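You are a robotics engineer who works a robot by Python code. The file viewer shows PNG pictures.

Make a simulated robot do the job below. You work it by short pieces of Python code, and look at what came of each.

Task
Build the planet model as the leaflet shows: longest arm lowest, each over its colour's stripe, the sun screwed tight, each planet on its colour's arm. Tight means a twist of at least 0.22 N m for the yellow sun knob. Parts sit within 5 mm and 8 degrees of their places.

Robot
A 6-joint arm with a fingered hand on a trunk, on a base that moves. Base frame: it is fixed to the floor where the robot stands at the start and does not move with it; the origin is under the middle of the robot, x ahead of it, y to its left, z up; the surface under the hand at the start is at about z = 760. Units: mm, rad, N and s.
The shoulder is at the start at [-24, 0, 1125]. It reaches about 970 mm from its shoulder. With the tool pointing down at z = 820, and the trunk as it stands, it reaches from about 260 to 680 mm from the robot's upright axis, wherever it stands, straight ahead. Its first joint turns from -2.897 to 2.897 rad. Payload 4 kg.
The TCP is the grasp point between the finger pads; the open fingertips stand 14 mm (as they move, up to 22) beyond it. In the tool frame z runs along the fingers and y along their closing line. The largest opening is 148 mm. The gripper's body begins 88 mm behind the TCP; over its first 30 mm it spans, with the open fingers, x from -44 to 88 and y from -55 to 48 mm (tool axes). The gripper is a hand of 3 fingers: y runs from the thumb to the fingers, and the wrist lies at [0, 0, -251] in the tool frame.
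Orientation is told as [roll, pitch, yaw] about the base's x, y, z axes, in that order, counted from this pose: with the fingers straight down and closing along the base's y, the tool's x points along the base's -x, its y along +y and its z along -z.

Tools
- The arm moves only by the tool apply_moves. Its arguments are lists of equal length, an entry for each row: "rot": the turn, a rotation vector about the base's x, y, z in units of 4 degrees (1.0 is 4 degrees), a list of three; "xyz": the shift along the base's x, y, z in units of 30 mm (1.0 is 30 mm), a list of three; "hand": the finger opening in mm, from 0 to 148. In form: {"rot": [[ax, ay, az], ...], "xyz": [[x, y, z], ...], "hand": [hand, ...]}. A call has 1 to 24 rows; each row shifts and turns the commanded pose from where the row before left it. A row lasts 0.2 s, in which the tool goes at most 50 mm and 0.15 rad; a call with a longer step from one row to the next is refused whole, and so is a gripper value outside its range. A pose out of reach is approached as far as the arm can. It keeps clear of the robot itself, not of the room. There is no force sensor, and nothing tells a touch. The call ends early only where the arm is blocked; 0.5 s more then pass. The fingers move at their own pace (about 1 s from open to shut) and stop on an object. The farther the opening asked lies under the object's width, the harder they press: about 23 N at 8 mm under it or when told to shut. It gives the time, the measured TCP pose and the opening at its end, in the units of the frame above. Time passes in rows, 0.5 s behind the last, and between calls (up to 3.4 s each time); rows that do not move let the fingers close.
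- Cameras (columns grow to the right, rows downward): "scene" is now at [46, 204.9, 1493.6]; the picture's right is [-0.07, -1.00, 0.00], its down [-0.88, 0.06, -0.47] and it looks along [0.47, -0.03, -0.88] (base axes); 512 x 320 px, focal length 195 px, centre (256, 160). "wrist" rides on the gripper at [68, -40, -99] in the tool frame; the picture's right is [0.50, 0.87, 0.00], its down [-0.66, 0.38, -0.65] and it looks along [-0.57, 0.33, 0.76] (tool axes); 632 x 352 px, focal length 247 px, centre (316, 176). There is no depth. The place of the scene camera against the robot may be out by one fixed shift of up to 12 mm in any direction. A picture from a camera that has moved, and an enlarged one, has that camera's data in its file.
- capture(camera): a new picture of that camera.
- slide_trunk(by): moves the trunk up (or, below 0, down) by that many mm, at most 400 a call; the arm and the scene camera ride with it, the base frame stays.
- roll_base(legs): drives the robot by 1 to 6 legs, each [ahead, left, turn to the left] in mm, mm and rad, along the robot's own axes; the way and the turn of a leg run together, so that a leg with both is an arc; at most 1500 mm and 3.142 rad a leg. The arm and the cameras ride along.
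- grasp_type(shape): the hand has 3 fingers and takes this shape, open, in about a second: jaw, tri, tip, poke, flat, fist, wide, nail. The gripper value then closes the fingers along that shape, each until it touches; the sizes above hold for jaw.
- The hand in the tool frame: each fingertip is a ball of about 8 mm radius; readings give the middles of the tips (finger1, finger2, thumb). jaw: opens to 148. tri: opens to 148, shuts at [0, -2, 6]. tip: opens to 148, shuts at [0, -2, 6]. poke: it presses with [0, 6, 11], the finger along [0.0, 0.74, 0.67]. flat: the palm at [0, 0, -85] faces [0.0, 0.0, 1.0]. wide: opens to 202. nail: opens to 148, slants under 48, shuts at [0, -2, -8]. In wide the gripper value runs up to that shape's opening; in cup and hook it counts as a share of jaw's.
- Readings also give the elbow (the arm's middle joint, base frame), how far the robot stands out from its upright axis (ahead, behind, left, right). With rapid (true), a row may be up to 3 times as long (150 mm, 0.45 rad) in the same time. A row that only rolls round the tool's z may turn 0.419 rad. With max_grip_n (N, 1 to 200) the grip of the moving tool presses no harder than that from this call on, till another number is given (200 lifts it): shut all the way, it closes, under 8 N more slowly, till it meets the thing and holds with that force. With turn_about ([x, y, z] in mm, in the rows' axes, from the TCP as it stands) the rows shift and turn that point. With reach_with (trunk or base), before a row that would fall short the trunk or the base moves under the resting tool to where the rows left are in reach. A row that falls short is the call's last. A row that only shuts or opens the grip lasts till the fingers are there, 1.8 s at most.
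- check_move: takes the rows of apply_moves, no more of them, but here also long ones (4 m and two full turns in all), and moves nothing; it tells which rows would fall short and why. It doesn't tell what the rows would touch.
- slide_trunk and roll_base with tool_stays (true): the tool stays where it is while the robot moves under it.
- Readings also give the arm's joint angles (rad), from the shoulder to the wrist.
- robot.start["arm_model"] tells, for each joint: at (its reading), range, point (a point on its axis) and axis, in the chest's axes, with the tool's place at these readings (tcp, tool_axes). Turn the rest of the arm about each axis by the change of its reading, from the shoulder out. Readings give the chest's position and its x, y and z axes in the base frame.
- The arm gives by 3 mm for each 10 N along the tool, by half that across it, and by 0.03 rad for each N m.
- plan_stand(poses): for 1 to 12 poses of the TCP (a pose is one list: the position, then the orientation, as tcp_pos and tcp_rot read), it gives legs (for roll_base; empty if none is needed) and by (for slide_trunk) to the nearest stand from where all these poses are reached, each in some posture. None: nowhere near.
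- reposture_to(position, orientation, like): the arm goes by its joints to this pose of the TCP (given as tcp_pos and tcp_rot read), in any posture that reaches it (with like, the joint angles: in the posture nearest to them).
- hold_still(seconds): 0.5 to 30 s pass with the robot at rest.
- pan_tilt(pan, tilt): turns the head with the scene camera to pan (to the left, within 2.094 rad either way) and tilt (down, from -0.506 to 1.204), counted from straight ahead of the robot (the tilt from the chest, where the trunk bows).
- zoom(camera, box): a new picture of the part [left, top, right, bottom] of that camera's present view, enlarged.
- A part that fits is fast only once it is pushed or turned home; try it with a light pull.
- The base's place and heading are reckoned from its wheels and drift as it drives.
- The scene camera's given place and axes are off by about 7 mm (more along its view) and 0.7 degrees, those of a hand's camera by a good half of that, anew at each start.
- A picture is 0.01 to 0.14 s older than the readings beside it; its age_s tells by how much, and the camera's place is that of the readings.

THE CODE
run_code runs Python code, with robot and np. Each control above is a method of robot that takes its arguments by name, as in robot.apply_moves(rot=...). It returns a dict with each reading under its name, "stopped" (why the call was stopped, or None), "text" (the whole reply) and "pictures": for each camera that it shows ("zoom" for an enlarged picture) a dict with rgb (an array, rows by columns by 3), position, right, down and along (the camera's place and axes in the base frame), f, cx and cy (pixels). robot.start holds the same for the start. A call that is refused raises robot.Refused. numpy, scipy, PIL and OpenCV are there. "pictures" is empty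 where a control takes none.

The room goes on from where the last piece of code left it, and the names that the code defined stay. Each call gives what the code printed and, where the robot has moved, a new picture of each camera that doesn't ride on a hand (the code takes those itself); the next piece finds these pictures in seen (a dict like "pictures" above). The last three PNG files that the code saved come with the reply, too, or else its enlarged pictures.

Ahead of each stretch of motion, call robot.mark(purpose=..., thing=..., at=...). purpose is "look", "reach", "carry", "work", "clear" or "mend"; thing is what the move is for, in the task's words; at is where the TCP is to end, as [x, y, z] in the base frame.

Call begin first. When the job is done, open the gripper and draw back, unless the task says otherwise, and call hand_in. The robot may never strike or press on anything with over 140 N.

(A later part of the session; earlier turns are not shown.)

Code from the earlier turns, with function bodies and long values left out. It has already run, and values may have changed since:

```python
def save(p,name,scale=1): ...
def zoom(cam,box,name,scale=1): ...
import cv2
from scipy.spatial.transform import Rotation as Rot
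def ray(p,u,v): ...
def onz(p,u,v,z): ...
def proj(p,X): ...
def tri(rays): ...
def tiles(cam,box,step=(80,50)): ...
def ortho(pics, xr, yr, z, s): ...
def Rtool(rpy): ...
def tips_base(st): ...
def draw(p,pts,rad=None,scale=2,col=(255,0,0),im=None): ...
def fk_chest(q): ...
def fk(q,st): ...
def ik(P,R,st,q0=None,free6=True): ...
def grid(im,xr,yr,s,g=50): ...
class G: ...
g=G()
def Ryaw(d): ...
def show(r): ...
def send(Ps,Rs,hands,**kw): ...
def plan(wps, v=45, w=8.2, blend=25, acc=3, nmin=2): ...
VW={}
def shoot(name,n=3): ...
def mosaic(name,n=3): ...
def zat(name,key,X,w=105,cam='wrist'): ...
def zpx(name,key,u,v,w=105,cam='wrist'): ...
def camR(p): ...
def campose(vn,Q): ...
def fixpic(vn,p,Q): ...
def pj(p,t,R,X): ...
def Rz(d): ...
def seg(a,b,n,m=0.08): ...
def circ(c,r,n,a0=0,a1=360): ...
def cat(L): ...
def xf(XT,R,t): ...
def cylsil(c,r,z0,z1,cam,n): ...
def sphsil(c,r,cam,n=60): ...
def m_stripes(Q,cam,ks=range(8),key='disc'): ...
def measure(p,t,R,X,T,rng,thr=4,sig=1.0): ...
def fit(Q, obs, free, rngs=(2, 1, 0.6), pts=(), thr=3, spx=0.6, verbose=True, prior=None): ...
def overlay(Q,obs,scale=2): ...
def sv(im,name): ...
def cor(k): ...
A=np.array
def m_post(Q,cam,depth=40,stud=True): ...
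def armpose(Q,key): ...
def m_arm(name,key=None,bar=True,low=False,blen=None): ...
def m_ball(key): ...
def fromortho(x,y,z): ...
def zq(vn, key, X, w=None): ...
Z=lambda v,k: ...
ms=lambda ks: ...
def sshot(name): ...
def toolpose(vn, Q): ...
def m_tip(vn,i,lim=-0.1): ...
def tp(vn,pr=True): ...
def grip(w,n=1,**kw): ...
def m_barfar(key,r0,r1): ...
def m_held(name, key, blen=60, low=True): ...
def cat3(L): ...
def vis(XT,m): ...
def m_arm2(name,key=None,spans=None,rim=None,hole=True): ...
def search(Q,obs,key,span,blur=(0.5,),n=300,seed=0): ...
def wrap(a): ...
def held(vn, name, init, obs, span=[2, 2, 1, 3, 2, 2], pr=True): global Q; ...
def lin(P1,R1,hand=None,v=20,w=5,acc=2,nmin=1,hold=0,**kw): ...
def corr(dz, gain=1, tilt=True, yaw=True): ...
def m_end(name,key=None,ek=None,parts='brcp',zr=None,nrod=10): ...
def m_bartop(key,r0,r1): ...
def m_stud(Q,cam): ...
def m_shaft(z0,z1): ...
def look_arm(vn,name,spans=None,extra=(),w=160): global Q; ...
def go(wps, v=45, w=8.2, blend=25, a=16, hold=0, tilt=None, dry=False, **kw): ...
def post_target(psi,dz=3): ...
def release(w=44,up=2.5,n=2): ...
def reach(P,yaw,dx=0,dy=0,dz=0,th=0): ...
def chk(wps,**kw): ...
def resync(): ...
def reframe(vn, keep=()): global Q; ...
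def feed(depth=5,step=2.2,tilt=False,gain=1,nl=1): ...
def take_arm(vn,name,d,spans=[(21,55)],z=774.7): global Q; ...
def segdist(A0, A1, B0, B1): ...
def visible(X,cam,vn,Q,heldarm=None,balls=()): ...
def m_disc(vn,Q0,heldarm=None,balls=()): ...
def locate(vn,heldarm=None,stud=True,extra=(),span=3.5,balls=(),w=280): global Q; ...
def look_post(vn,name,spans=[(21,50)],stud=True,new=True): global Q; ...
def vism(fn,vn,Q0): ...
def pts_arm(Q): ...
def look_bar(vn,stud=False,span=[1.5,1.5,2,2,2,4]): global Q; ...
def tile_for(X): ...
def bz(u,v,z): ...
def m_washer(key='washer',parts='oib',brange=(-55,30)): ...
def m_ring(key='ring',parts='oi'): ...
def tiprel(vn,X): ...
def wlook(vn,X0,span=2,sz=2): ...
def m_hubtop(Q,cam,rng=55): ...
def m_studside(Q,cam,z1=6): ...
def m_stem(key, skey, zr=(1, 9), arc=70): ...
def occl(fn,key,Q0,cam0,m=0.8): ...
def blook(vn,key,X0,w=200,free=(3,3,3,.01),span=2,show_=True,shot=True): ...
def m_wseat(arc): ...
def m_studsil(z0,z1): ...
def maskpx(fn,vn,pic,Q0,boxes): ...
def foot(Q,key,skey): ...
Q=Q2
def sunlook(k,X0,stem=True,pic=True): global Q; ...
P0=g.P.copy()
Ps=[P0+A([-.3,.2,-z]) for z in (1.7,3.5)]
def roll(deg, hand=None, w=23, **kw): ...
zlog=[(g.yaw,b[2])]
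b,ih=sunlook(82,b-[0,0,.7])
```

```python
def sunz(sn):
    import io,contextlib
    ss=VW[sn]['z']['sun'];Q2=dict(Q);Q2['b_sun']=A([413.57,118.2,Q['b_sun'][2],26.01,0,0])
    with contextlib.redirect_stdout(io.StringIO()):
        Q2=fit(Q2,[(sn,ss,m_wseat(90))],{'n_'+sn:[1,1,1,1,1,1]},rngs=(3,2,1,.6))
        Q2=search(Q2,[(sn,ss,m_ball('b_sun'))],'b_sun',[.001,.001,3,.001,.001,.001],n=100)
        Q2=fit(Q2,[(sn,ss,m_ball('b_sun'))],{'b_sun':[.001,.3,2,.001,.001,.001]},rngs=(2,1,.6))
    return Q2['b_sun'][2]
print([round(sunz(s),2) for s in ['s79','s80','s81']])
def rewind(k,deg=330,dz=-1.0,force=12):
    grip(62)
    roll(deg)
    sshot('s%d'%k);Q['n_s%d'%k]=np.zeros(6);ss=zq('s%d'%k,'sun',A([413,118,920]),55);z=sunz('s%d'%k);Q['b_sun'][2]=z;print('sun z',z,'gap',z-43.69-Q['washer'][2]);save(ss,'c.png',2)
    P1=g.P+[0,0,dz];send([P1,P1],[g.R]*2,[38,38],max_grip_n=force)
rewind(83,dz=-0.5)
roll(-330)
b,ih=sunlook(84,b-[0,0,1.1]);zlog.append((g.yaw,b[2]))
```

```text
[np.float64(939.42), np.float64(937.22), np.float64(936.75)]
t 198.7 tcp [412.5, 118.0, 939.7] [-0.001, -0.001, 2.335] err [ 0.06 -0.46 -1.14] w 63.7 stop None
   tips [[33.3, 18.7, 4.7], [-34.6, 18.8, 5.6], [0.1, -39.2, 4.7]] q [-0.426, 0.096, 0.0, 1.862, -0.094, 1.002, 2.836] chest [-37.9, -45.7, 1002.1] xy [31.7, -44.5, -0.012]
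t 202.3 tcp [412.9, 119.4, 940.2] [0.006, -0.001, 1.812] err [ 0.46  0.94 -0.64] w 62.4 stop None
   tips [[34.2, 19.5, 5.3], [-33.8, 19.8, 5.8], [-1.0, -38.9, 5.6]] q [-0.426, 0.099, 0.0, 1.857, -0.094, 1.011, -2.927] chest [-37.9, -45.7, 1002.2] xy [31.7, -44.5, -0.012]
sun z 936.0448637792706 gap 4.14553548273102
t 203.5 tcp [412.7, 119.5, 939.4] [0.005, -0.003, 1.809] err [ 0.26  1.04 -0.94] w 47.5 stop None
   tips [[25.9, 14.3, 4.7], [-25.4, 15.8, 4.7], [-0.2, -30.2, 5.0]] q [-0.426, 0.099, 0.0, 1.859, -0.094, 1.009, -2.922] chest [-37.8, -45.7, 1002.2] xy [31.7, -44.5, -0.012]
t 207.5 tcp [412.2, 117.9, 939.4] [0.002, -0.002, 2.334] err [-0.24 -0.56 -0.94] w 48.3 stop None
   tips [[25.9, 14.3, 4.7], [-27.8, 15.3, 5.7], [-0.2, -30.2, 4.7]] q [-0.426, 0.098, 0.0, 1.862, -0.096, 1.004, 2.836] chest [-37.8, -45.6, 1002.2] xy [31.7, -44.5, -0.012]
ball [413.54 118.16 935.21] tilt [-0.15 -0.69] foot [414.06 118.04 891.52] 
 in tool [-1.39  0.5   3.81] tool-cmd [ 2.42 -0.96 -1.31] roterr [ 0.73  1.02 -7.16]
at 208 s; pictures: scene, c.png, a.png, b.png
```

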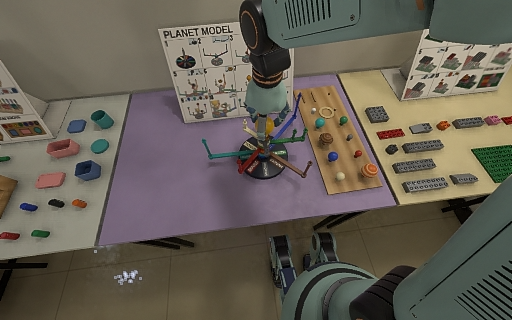

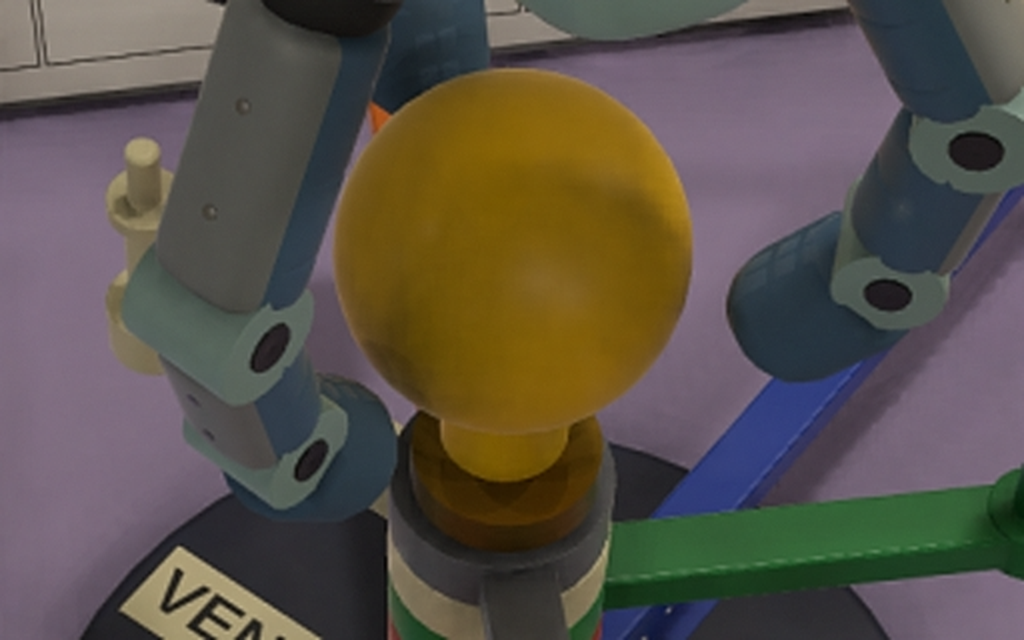

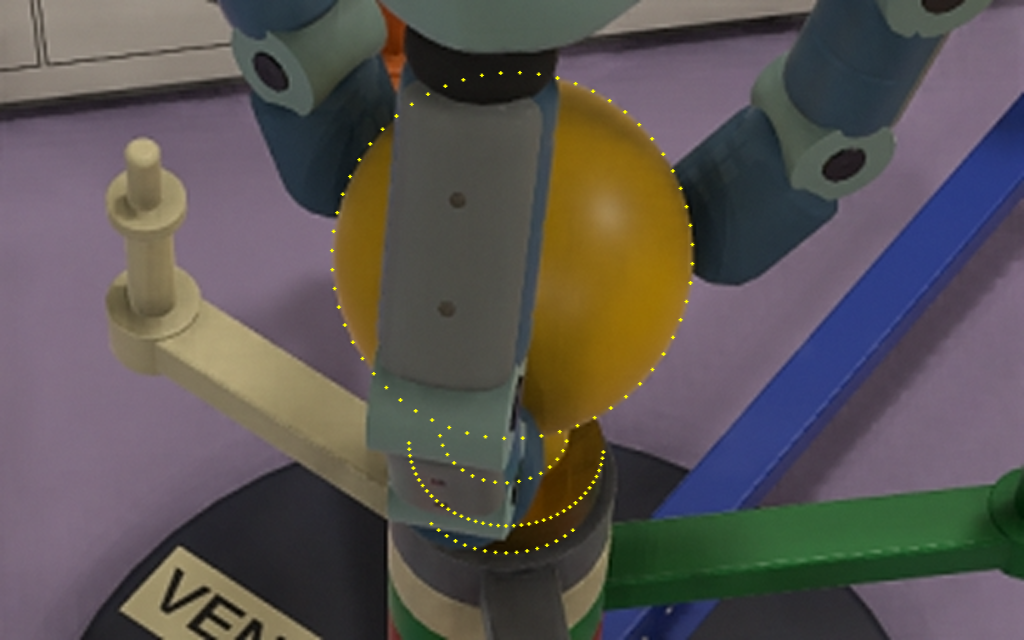

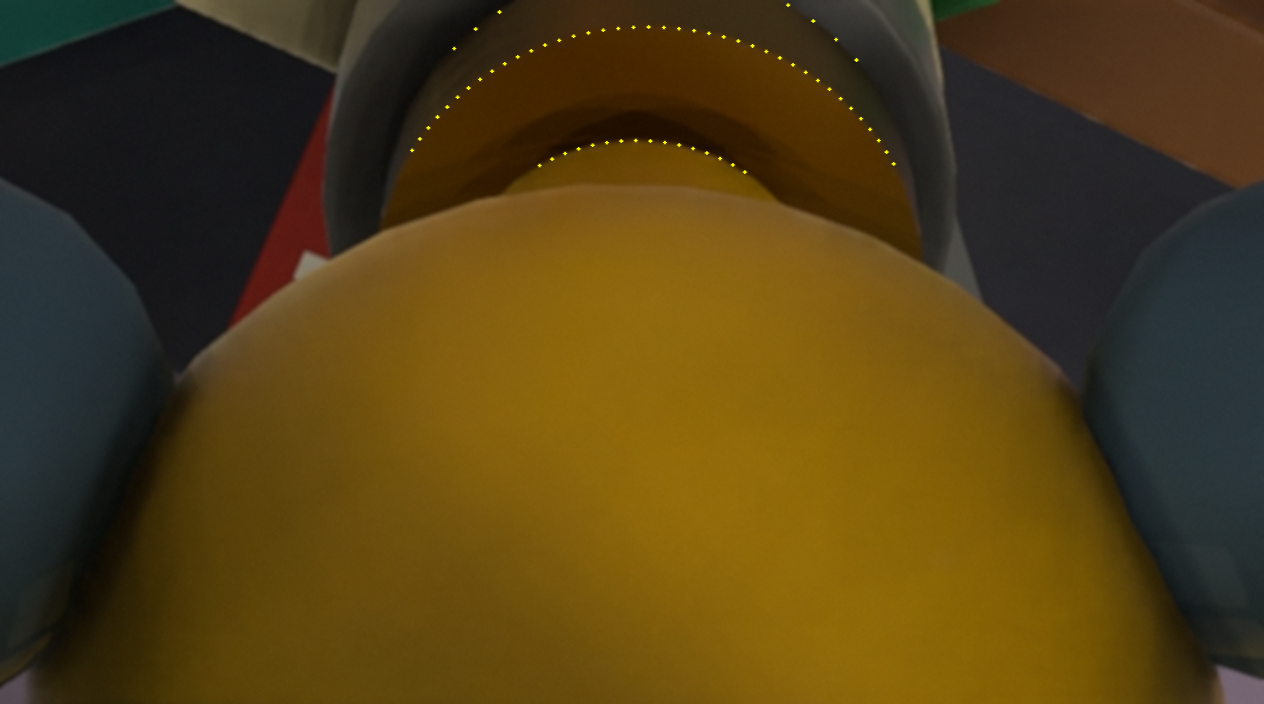

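```python
rewind(85,dz=-1.1)
roll(-330)
b,ih=sunlook(86,b-[0,0,1.1],pic=False);zlog.append((g.yaw,b[2]))
rewind(87,dz=-1.1,force=10)
```

```text
t 209.3 tcp [411.7, 118.8, 939.0] [0.002, -0.002, 2.334] err [-0.74  0.34 -1.34] w 62.8 stop None
   tips [[33.1, 19.7, 4.8], [-33.5, 18.6, 6.5], [-0.1, -39.2, 6.0]] q [-0.426, 0.098, 0.0, 1.861, -0.096, 1.007, 2.836] chest [-37.9, -45.7, 1002.2] xy [31.7, -44.5, -0.012]
t 212.9 tcp [411.2, 118.2, 940.2] [0.0, 0.0, 1.816] err [-1.24 -0.26 -0.14] w 62.8 stop None
   tips [[33.1, 19.7, 4.8], [-33.5, 18.6, 6.5], [-0.1, -39.2, 6.0]] q [-0.428, 0.094, 0.0, 1.864, -0.098, 1.002, -2.925] chest [-38.0, -45.7, 1002.2] xy [31.7, -44.5, -0.012]
sun z 934.8165565574773 gap 2.9172282609376907
t 213.8 tcp [411.7, 119.6, 937.6] [0.0, -0.001, 1.812] err [-0.74  1.14 -1.64] w 48.2 stop None
   tips [[26.4, 14.7, 5.3], [-25.9, 14.8, 5.0], [-0.9, -31.2, 5.3]] q [-0.428, 0.096, 0.0, 1.868, -0.098, 0.998, -2.922] chest [-37.7, -45.6, 1002.1] xy [31.7, -44.5, -0.012]
t 218.1 tcp [412.1, 119.1, 937.3] [0.0, -0.003, 2.334] err [-0.34  0.64 -1.94] w 47.8 stop None
   tips [[26.4, 14.7, 5.3], [-27.5, 14.1, 5.2], [-0.9, -31.2, 5.3]] q [-0.424, 0.098, 0.0, 1.868, -0.094, 0.998, 2.834] chest [-37.6, -45.4, 1002.1] xy [31.7, -44.5, -0.012]
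ball [413.72 118.18 933.62] tilt [-0.13 -0.17] foot [413.86 118.08 889.92] 
 in tool [-0.98  0.14  3.58] tool-cmd [ 2.06 -0.9  -2.04] roterr [ 1.68 -0.65 -4.69]
t 219.6 tcp [410.7, 118.7, 938.9] [0.0, -0.001, 2.334] err [-1.74  0.24 -0.34] w 62.0 stop None
   tips [[32.9, 19.4, 6.4], [-33.6, 18.2, 5.8], [-0.2, -39.0, 5.9]] q [-0.424, 0.098, 0.0, 1.864, -0.096, 1.0, 2.834] chest [-37.9, -45.7, 1002.2] xy [31.7, -44.5, -0.012]
t 223.2 tcp [411.5, 117.3, 940.2] [0.006, 0.001, 1.815] err [-0.94 -1.16  0.96] w 62.0 stop None
   tips [[32.6, 20.5, 6.2], [-33.6, 18.2, 5.8], [-0.2, -39.0, 5.9]] q [-0.424, 0.098, 0.0, 1.861, -0.094, 1.007, -2.93] chest [-37.9, -45.6, 1002.2] xy [31.7, -44.5, -0.012]
sun z 933.5538112081645 gap 1.654482911624882
t 224.0 tcp [411.2, 117.8, 937.8] [0.004, -0.003, 1.81] err [-1.24 -0.66 -0.34] w 48.8 stop None
   tips [[24.9, 15.1, 4.9], [-26.9, 14.4, 5.0], [0.0, -31.0, 4.5]] q [-0.424, 0.101, 0.0, 1.864, -0.094, 1.002, -2.925] chest [-37.8, -45.6, 1002.2] xy [31.7, -44.5, -0.012]
at 224 s; pictures: scene, c.png
```

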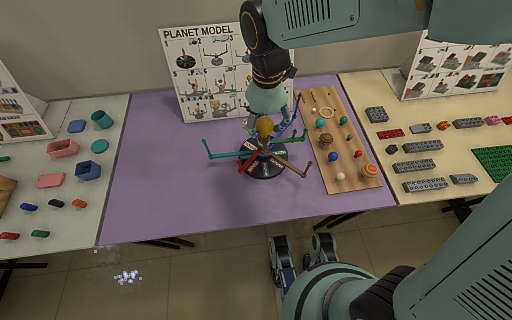

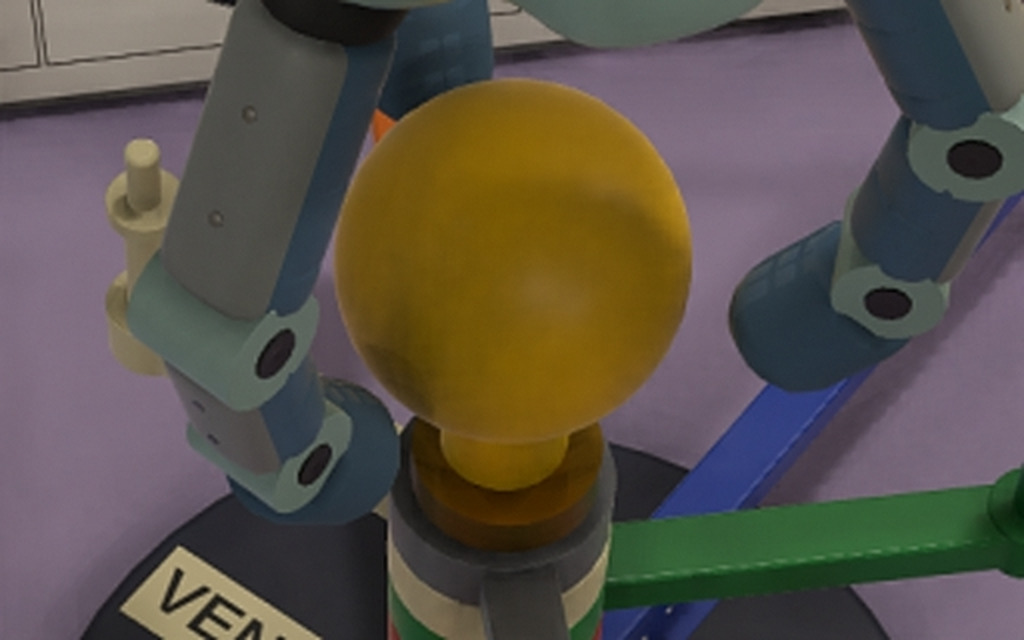

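```python
TW={}
def twist(k,pic=False):
    # sideways bend of finger 2 against the ball, and wrist wind-up against the disc
    import io,contextlib
    vn='t%d'%k;shoot(vn,0);Q['n_'+vn]=np.zeros(6)
    with contextlib.redirect_stdout(io.StringIO()): locate(vn,stud=False)
    P,R=toolpose(vn,Q);ye=Rot.from_matrix(R@g.R.T).as_rotvec()[2]*1000
    z=zpx(vn,'f',313,205,120);zb=zpx(vn,'b',313,158,190)
    im=np.array(z['rgb']).astype(float);kf=z['f']/247.
    def u_of(zz,u): return (u-zz['cx'])/zz['f']
    def v_px(zz,vfull): return (vfull-176)/247.*zz['f']+zz['cy']
    out=[]
    for vf in (214,226):
        r=int(v_px(z,vf));row=im[r-3:r+4].mean(0);gr=np.linalg.norm(np.gradient(row,axis=0),axis=1)
        c=(313-316)*kf+z['cx'];e=[]
        for s in (-1,1):
            lo,hi=sorted([int(c+s*9.5*kf),int(c+s*22*kf)]);i=lo+np.argmax(gr[lo:hi]);w=gr[i-2:i+3];e.append((np.arange(i-2,i+3)*w).sum()/w.sum()+.5)
        out.append((u_of(z,np.mean(e)),(e[1]-e[0])/kf))
    Q2=dict(Q);Q2['b_sun']=np.r_[P+R@A([-.8,1,4.3]),26.01,0,0]
    with contextlib.redirect_stdout(io.StringIO()):
        ob=[(vn,zb,vism(m_ball('b_sun'),vn,Q2))];Q2=search(Q2,ob,'b_sun',[1.5,1.5,1.5,.001,.001,.001]);Q2=fit(Q2,ob,{'b_sun':[2,2,2,.001,.001,.001]},rngs=(2,1,.6))
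    ub=u_of(zb,proj(fixpic(vn,zb,Q),Q2['b_sun'][:3])[0])
    TW[k]=dict(yaw=g.yaw,ye=ye,lat=[o[0]*150-ub*130 for o in out],ub=ub*130)
    print('yaw %.0f  wrist err %.1f mrad (reading %.1f)  finger2-ball %.2f %.2f mm (widths %.1f %.1f) ball u %.2f'%(g.yaw,ye,wrap(np.degrees(g.st['tcp_rot'][2])-g.yaw)*17.45,*TW[k]['lat'],out[0][1],out[1][1],ub*130))
    if pic: save(z,'a.png',2);save(zb,'b.png',2)
twist(0)
roll(-126,max_grip_n=6)
twist(1,True)
```

```text
yaw 104  wrist err -5.1 mrad (reading -5.1)  finger2-ball 0.85 1.03 mm (widths 32.0 28.2) ball u -2.95
t 225.9 tcp [412.9, 120.0, 936.9] [0.003, -0.002, -0.394] err [ 0.46  1.54 -1.24] w 48.2 stop None
   tips [[25.8, 16.2, 4.8], [-26.1, 16.0, 4.8], [0.0, -31.0, 4.5]] q [-0.426, 0.096, 0.0, 1.869, -0.096, 0.991, -0.719] chest [-37.8, -45.4, 1002.1] xy [31.7, -44.5, -0.012]
yaw -22  wrist err -10.7 mrad (reading -10.0)  finger2-ball 0.20 0.49 mm (widths 33.9 27.3) ball u -2.02
at 226 s; pictures: scene, a.png, b.png
```

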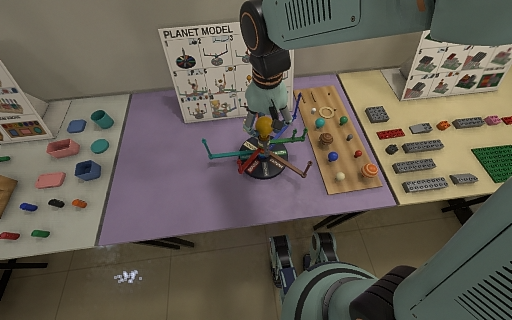

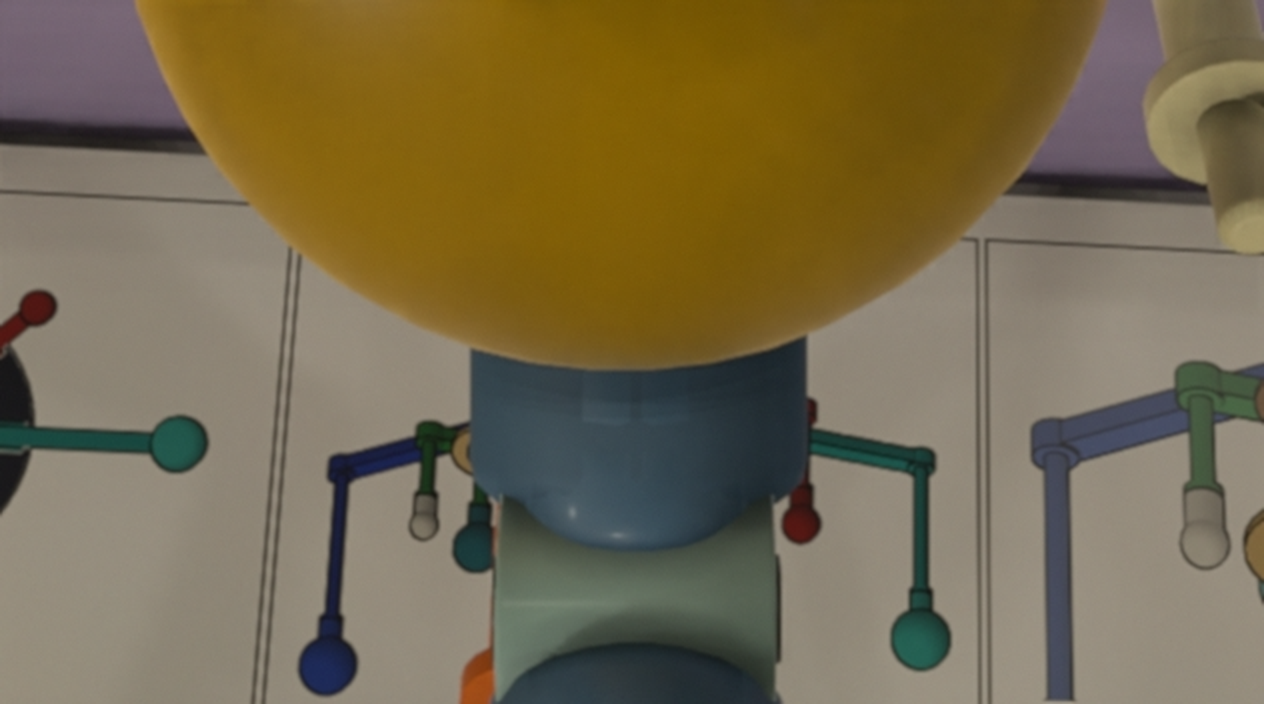

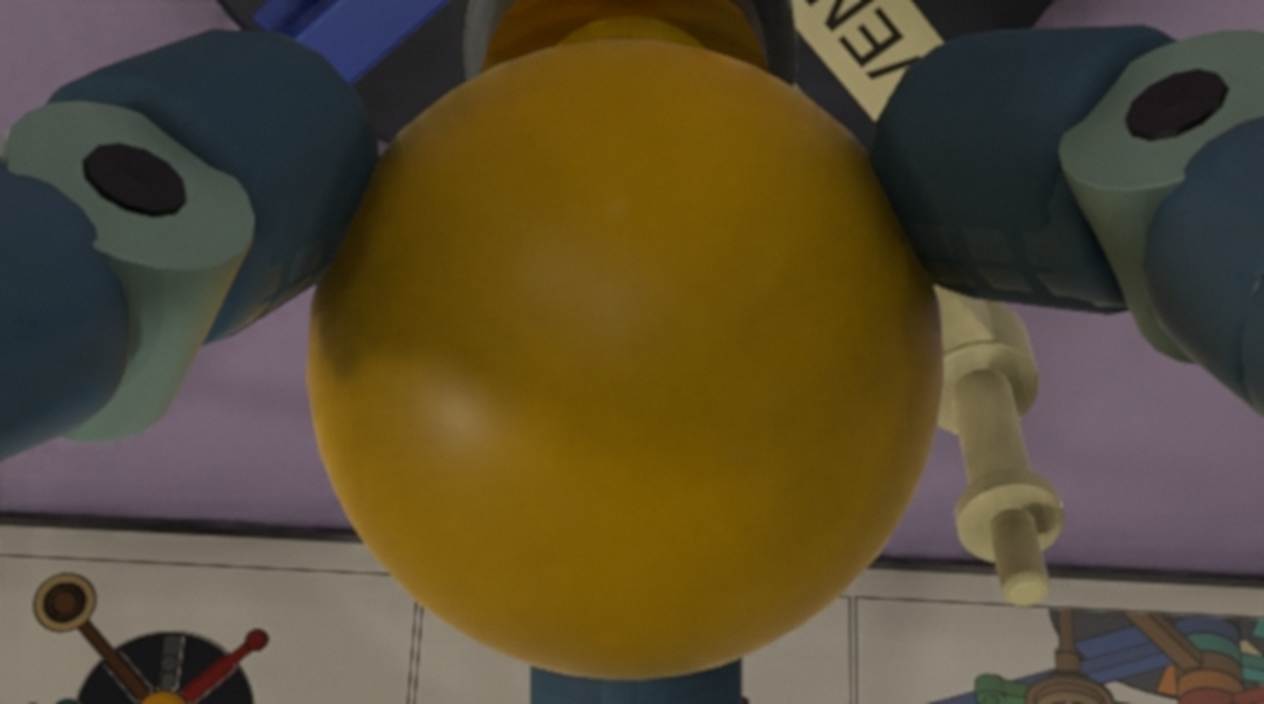

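```python
roll(-204)
twist(2,True)
b,ih=sunlook(88,b-[0,0,1.1],pic=False)
```

```text
t 228.8 tcp [412.5, 117.4, 936.0] [0.001, -0.005, 2.337] err [ 0.06 -1.06 -2.14] w 49.0 stop None
   tips [[26.5, 15.4, 4.6], [-26.6, 14.7, 5.2], [0.6, -31.8, 4.3]] q [-0.424, 0.099, 0.0, 1.866, -0.094, 0.998, 2.831] chest [-37.7, -45.6, 1002.1] xy [31.7, -44.5, -0.012]
yaw -226  wrist err -1.4 mrad (reading -1.7)  finger2-ball 0.80 0.65 mm (widths 32.1 27.0) ball u -2.95
ball [413.73 117.8  932.25] tilt [1.68 2.57] foot [411.77 119.08 888.62] 
 in tool [-0.4   0.04  3.19] tool-cmd [ 1.6  -0.91 -2.7 ] roterr [ 0.09  1.33 -1.44]
at 229 s; pictures: scene, a.png, b.png
```

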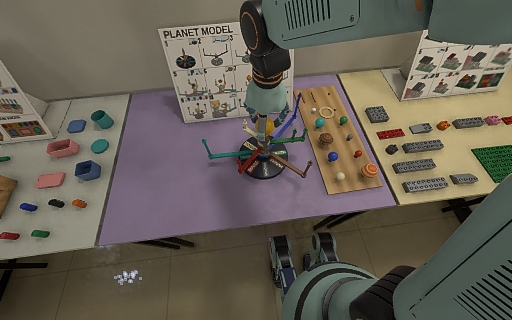

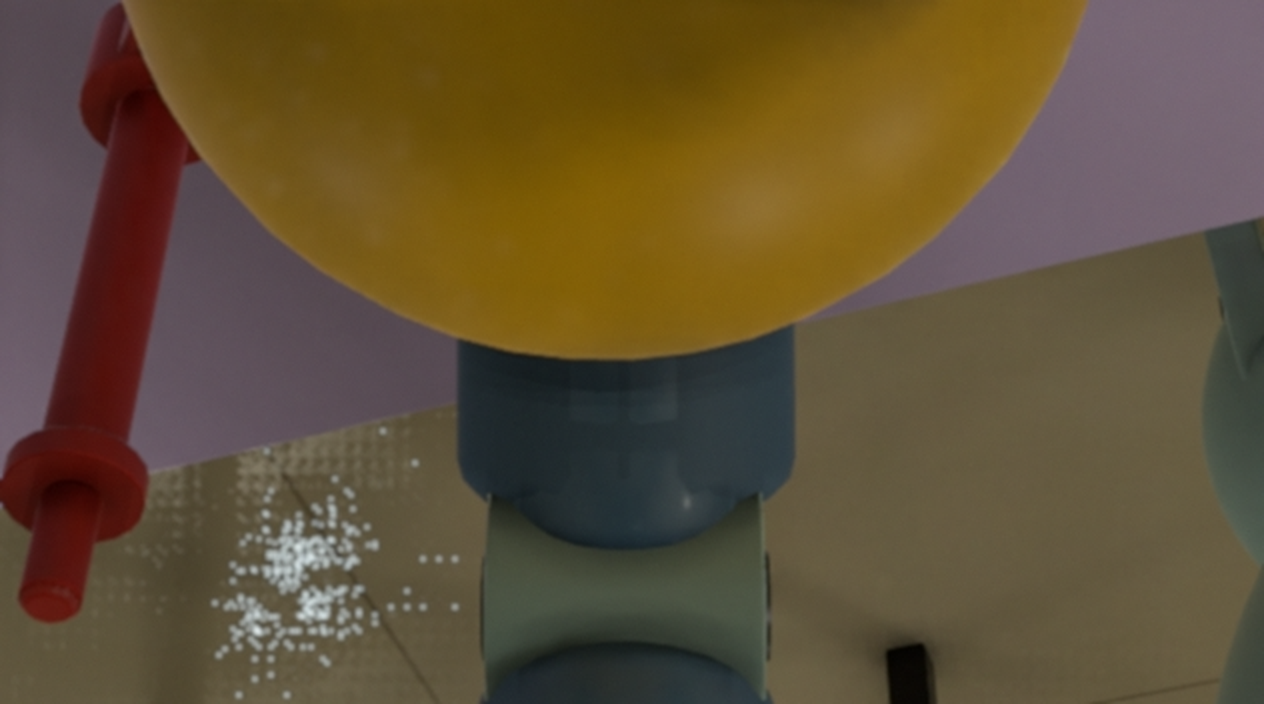

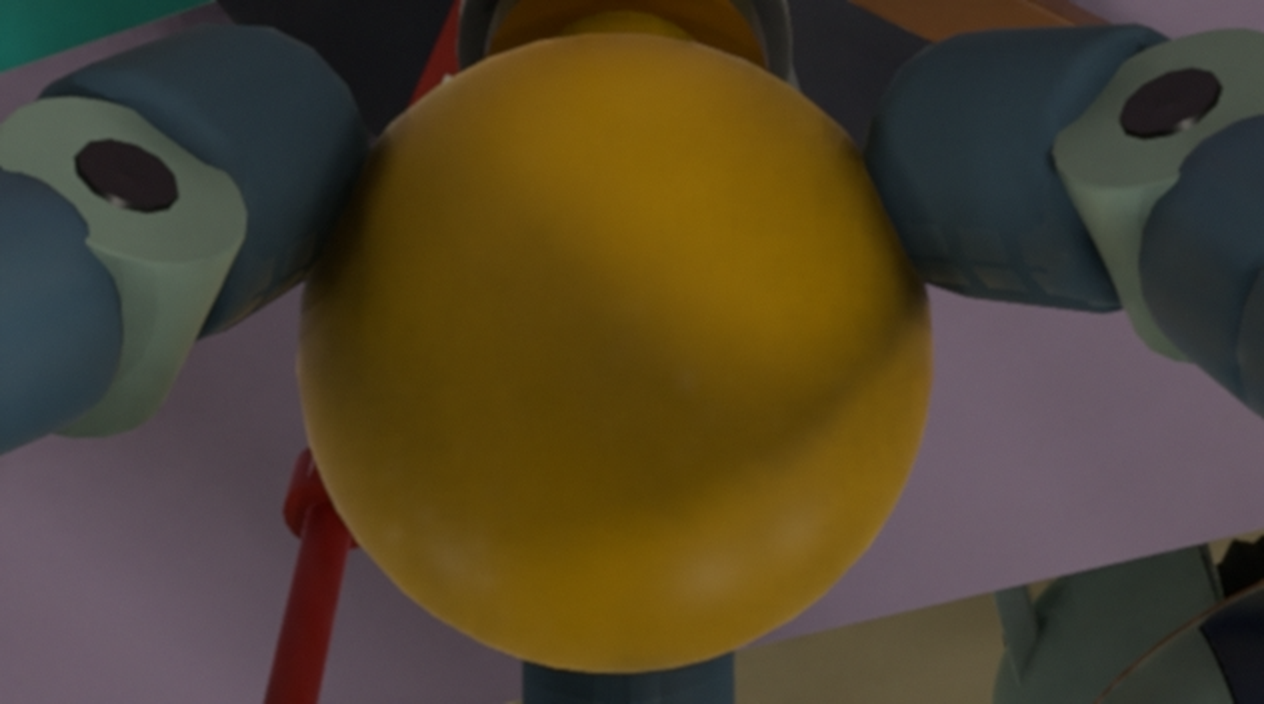

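```python
rewind(89,dz=-1.2,force=8)
twist(3)
roll(-60)
twist(4,True)
```

```text
t 230.3 tcp [412.3, 118.0, 937.7] [-0.001, -0.005, 2.337] err [-0.14 -0.46 -0.44] w 62.1 stop None
   tips [[32.7, 19.9, 6.2], [-33.2, 19.1, 5.2], [-0.2, -39.3, 6.9]] q [-0.424, 0.099, 0.0, 1.864, -0.094, 1.0, 2.831] chest [-37.9, -45.7, 1002.2] xy [31.7, -44.5, -0.012]
t 233.9 tcp [411.6, 118.8, 936.5] [0.002, -0.002, 1.813] err [-0.84  0.34 -1.64] w 62.1 stop None
   tips [[32.8, 18.2, 6.8], [-33.2, 19.1, 5.2], [-0.2, -39.3, 6.9]] q [-0.424, 0.101, 0.0, 1.864, -0.094, 0.998, -2.927] chest [-37.9, -45.7, 1002.2] xy [31.7, -44.5, -0.012]
sun z 932.4203509083077 gap 0.5210226117681032
t 234.8 tcp [411.7, 118.0, 936.1] [0.002, 0.0, 1.81] err [-0.74 -0.46 -0.84] w 48.5 stop None
   tips [[25.7, 15.0, 4.6], [-26.6, 15.0, 4.8], [-0.4, -31.2, 5.3]] q [-0.424, 0.101, 0.0, 1.868, -0.094, 0.995, -2.923] chest [-37.9, -45.7, 1002.1] xy [31.7, -44.5, -0.012]
yaw 104  wrist err -5.4 mrad (reading -5.1)  finger2-ball 0.86 1.00 mm (widths 32.0 28.1) ball u -2.63
t 236.7 tcp [411.9, 118.2, 936.4] [0.004, -0.002, 0.763] err [-0.54 -0.26 -0.54] w 48.3 stop None
   tips [[25.7, 15.0, 4.6], [-26.6, 15.0, 4.8], [-0.4, -31.2, 5.3]] q [-0.422, 0.101, 0.0, 1.868, -0.093, 0.993, -1.88] chest [-37.9, -45.4, 1002.1] xy [31.7, -44.5, -0.012]
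yaw 44  wrist err -5.7 mrad (reading -4.9)  finger2-ball 0.50 0.39 mm (widths 32.0 27.4) ball u -2.09
at 237 s; pictures: scene, c.png, a.png, b.png
```

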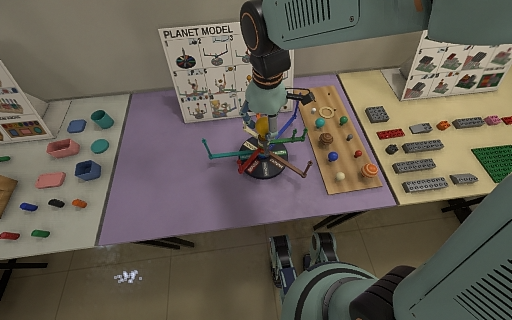

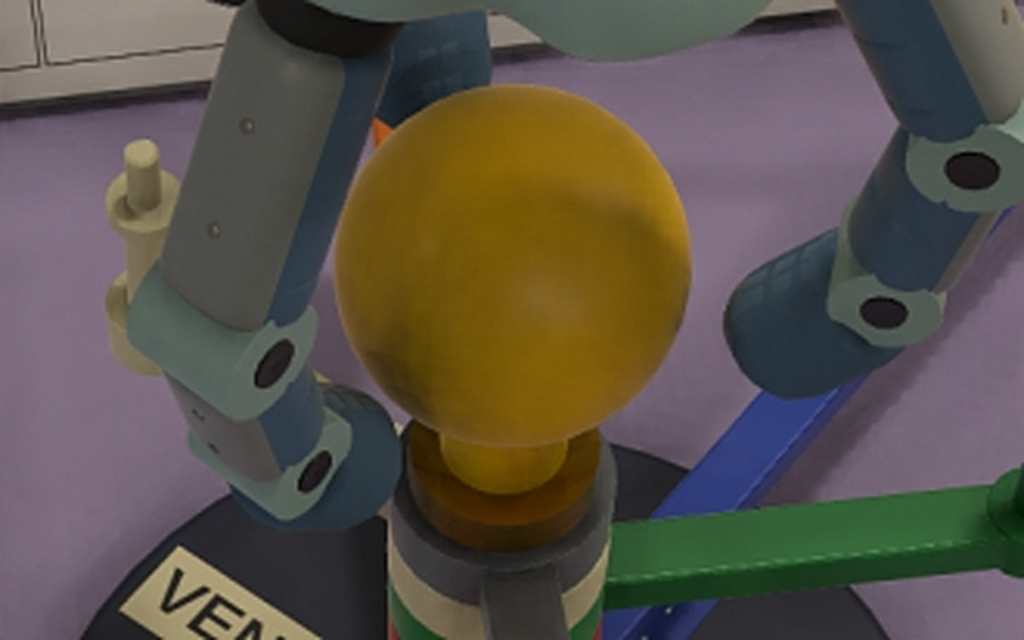

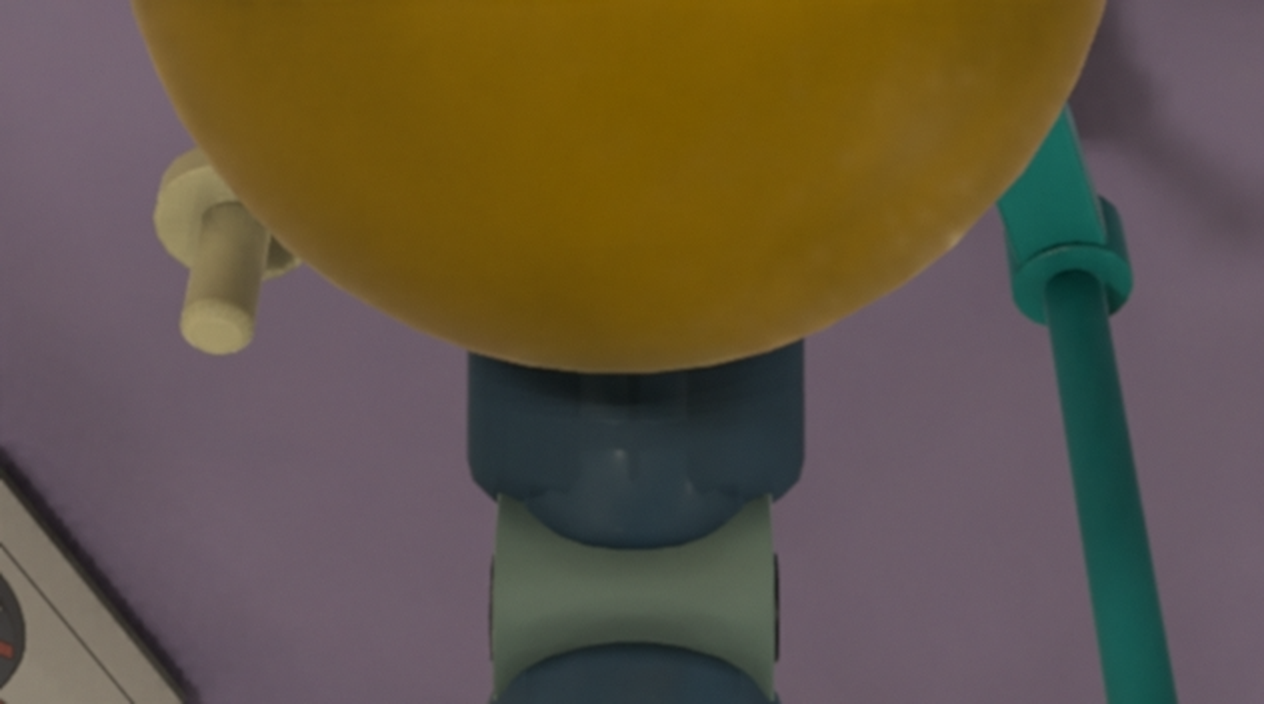

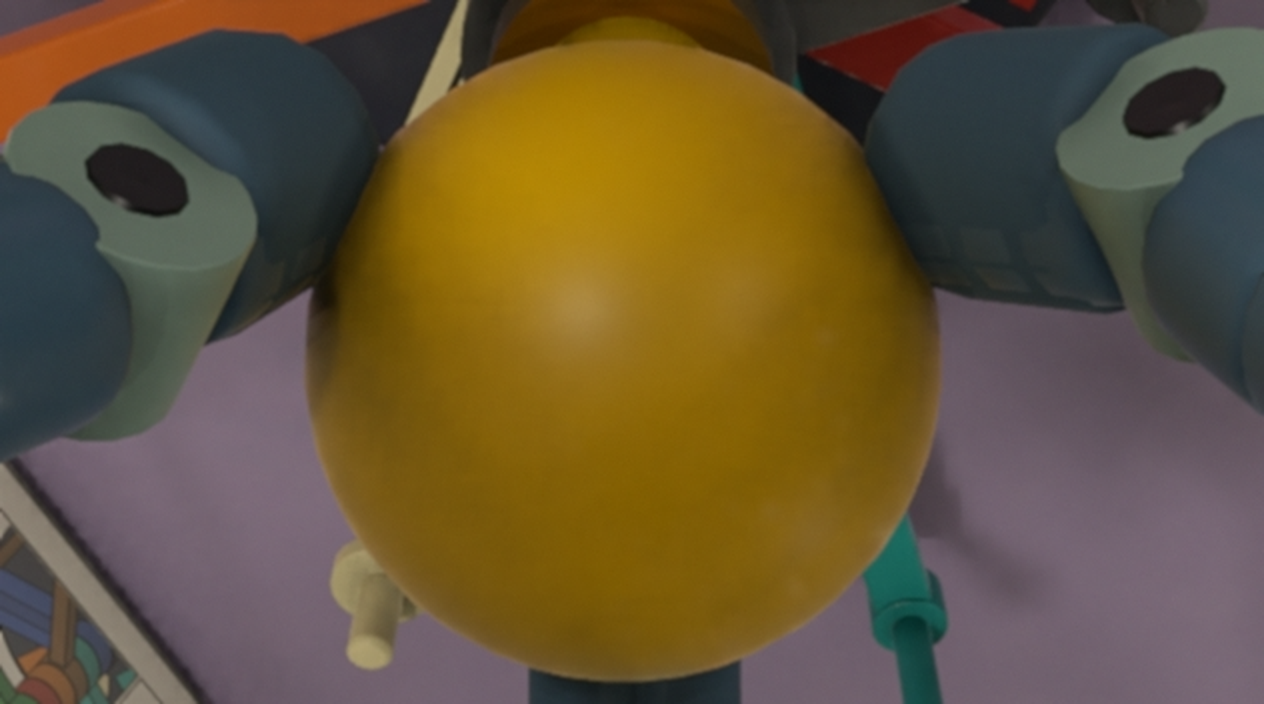

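```python
roll(-66)
twist(5,True)
```

```text
t 237.9 tcp [411.9, 118.4, 936.0] [0.003, -0.001, -0.384] err [-0.54 -0.06 -0.94] w 48.1 stop None
   tips [[25.7, 15.0, 4.6], [-26.3, 15.5, 5.5], [-0.4, -31.2, 5.3]] q [-0.424, 0.099, 0.0, 1.871, -0.094, 0.99, -0.733] chest [-37.8, -45.4, 1002.2] xy [31.7, -44.5, -0.012]
yaw -22  wrist err 0.5 mrad (reading -0.0)  finger2-ball -0.30 0.61 mm (widths 35.1 27.2) ball u -2.00
at 238 s; pictures: scene, a.png, b.png
```

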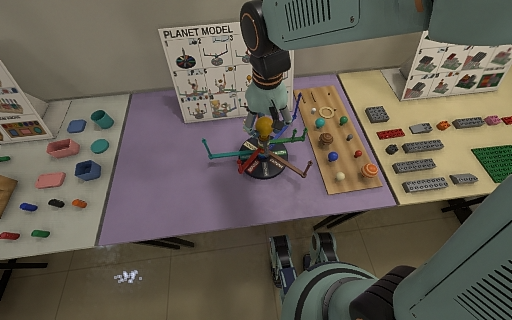

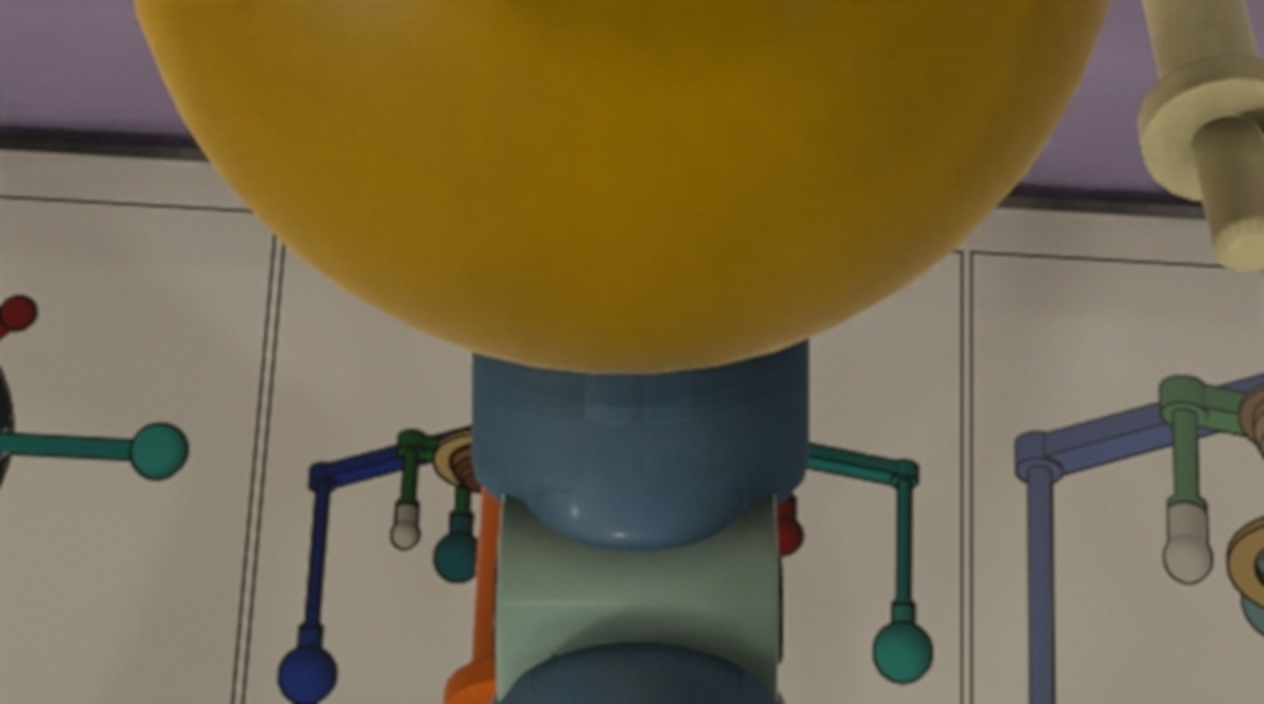

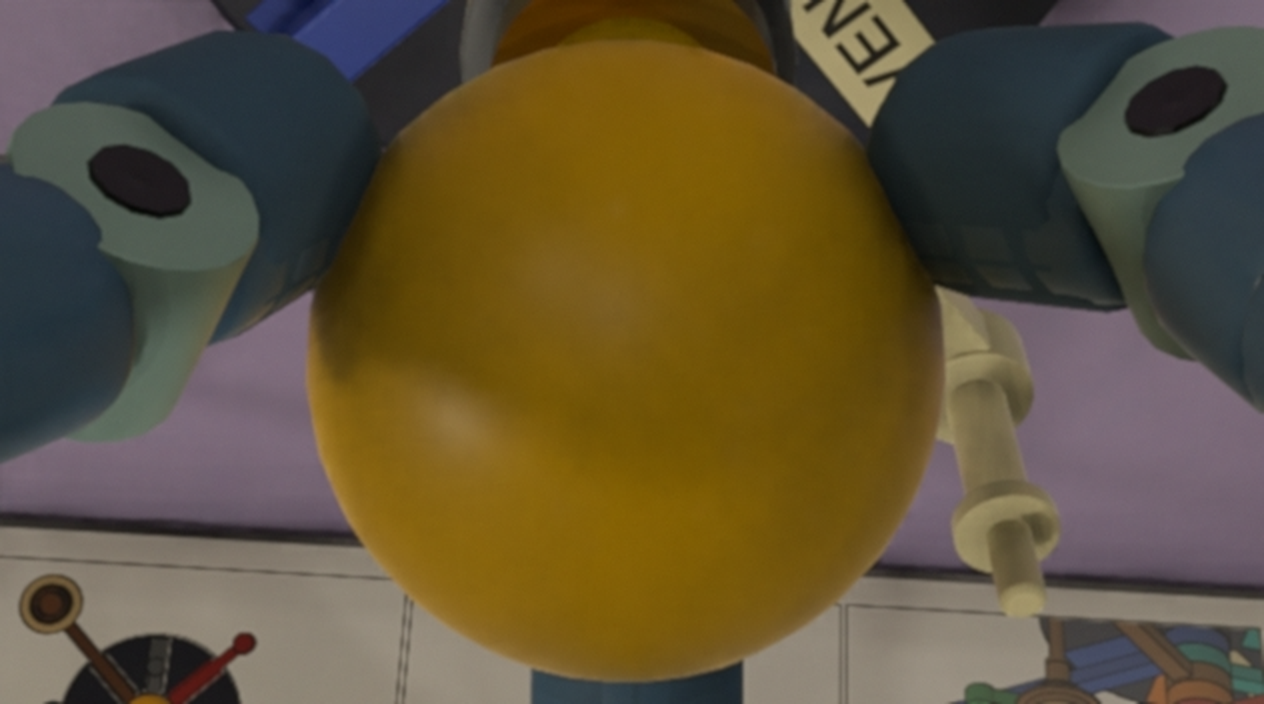

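```python
roll(-25)
twist(6,True)
```

```text
t 238.9 tcp [412.0, 119.8, 935.1] [0.0, 0.001, -0.821] err [-0.44  1.34 -1.84] w 48.0 stop None
   tips [[27.4, 15.3, 5.3], [-26.3, 15.5, 5.5], [-0.4, -31.2, 5.3]] q [-0.424, 0.103, 0.0, 1.864, -0.094, 0.995, -0.293] chest [-38.0, -45.4, 1002.2] xy [31.7, -44.5, -0.012]
yaw -47  wrist err 0.1 mrad (reading -0.7)  finger2-ball 0.91 0.85 mm (widths 32.0 27.2) ball u -2.09
at 239 s; pictures: scene, a.png, b.png
```

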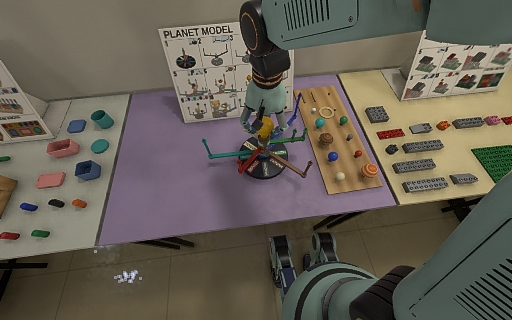

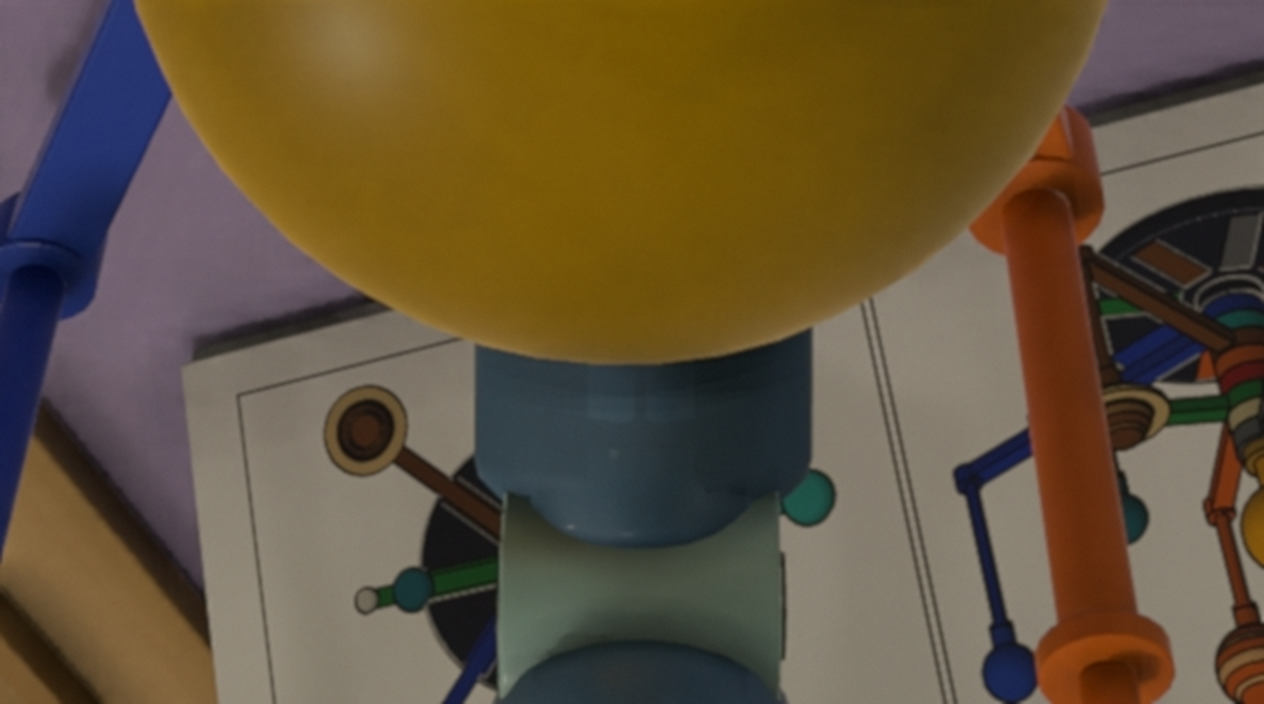

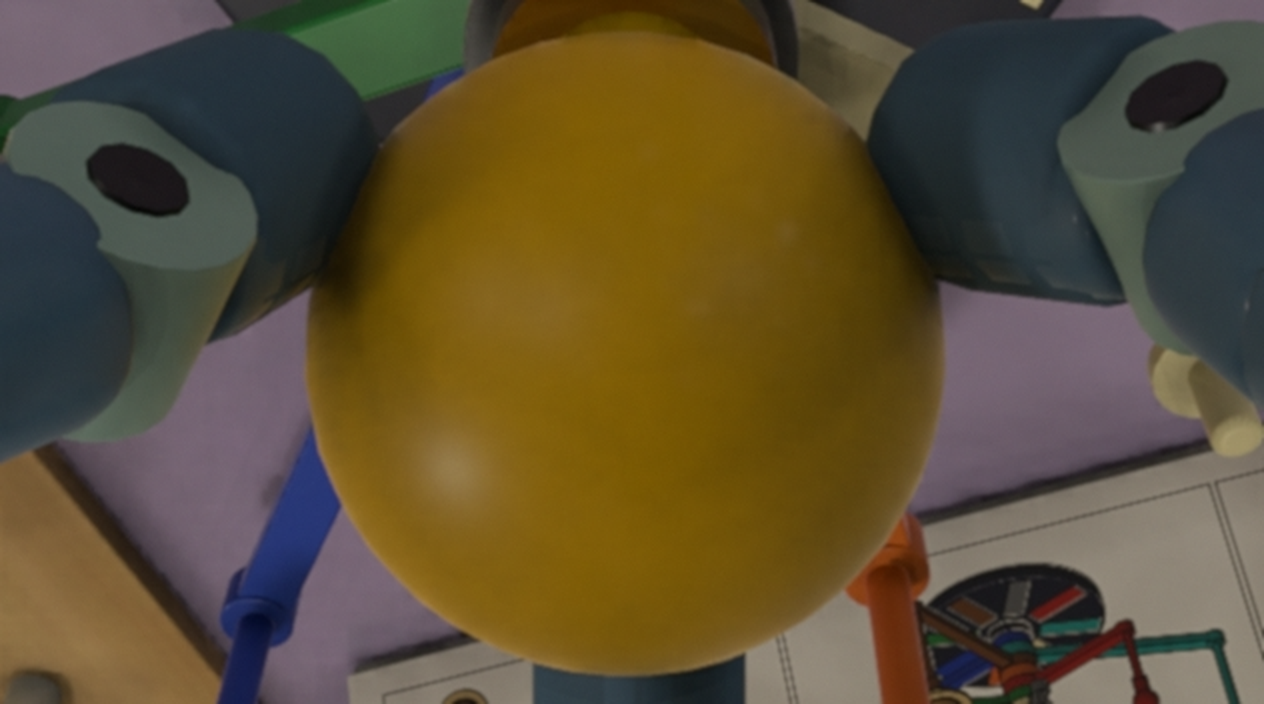

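```python
from scipy import ndimage as ndi
def unwrap(vn,key='b'):
    zb=VW[vn]['z'][key];fp=fixpic(vn,zb,Q);P,R=toolpose(vn,Q)
    import io,contextlib
    Q2=dict(Q);Q2['b_sun']=np.r_[P+R@A([-.8,1,4.3]),26.01,0,0]
    with contextlib.redirect_stdout(io.StringIO()):
        ob=[(vn,zb,vism(m_ball('b_sun'),vn,Q2))];Q2=search(Q2,ob,'b_sun',[1.5,1.5,1.5,.001,.001,.001]);Q2=fit(Q2,ob,{'b_sun':[2,2,2,.001,.001,.001]},rngs=(2,1,.6))
    c=Q2['b_sun'][:3];az=np.radians(np.arange(0,360,.5));el=np.radians(np.arange(5,80,.5))
    AZ,EL=np.meshgrid(az,el);yaw=np.radians(wrap(np.degrees(np.arctan2(-R[1,0],-R[0,0]))))
    N=np.stack([np.cos(EL)*np.cos(AZ+yaw),np.cos(EL)*np.sin(AZ+yaw),np.sin(EL)],-1);X=c+26*N;d=X-A(fp['position'])
    z=d@A(fp['along']);u=d@A(fp['right'])/z*fp['f']+fp['cx']-.5;v=d@A(fp['down'])/z*fp['f']+fp['cy']-.5
    vis=-(N*d).sum(-1)/np.linalg.norm(d,axis=-1)>0.35
    im=np.log(np.array(zb['rgb']).astype(np.float32)[...,:2].sum(-1)+1);hp=ndi.gaussian_filter(im,1.5)-ndi.gaussian_filter(im,6)
    return cv2.remap(hp,u.astype(np.float32),v.astype(np.float32),cv2.INTER_LINEAR)*vis,vis
U={k:unwrap('t%d'%k) for k in range(7)}
im=np.vstack([np.clip(128+U[k][0]*128/0.008,0,255) for k in range(7)]).astype(np.uint8)
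sv(np.dstack([cv2.resize(im,None,fx=1.5,fy=1.5)]*3),'a.png')
def cc(a,b):
    a=np.clip(a,-.004,.004);b=np.clip(b,-.004,.004)
    c=np.fft.irfft((np.fft.rfft(a,axis=1).conj()*np.fft.rfft(b,axis=1)).sum(0));c/=np.sqrt((a*a).sum()*(b*b).sum());i=np.argsort(-c)[:1];return [(float(wrap(j*.5)),round(float(c[j]),2)) for j in i],round(float(c[0]),2)
for a,b_ in [(0,1),(1,2),(3,4),(4,5),(5,6),(3,6)]: print(a,b_,TW[b_]['yaw']-TW[a]['yaw'],cc(U[a][0],U[b_][0]))
```

```text
0 1 -126.0 ([(9.5, 0.14)], 0.11)
1 2 -204.0 ([(1.0, 0.11)], 0.11)
3 4 -60.0 ([(0.5, 0.15)], 0.15)
4 5 -66.0 ([(-14.0, 0.13)], 0.08)
5 6 -25.0 ([(-1.5, 0.18)], 0.17)
3 6 -151.0 ([(-4.0, 0.21)], 0.19)
at 239 s; pictures: a.png
```

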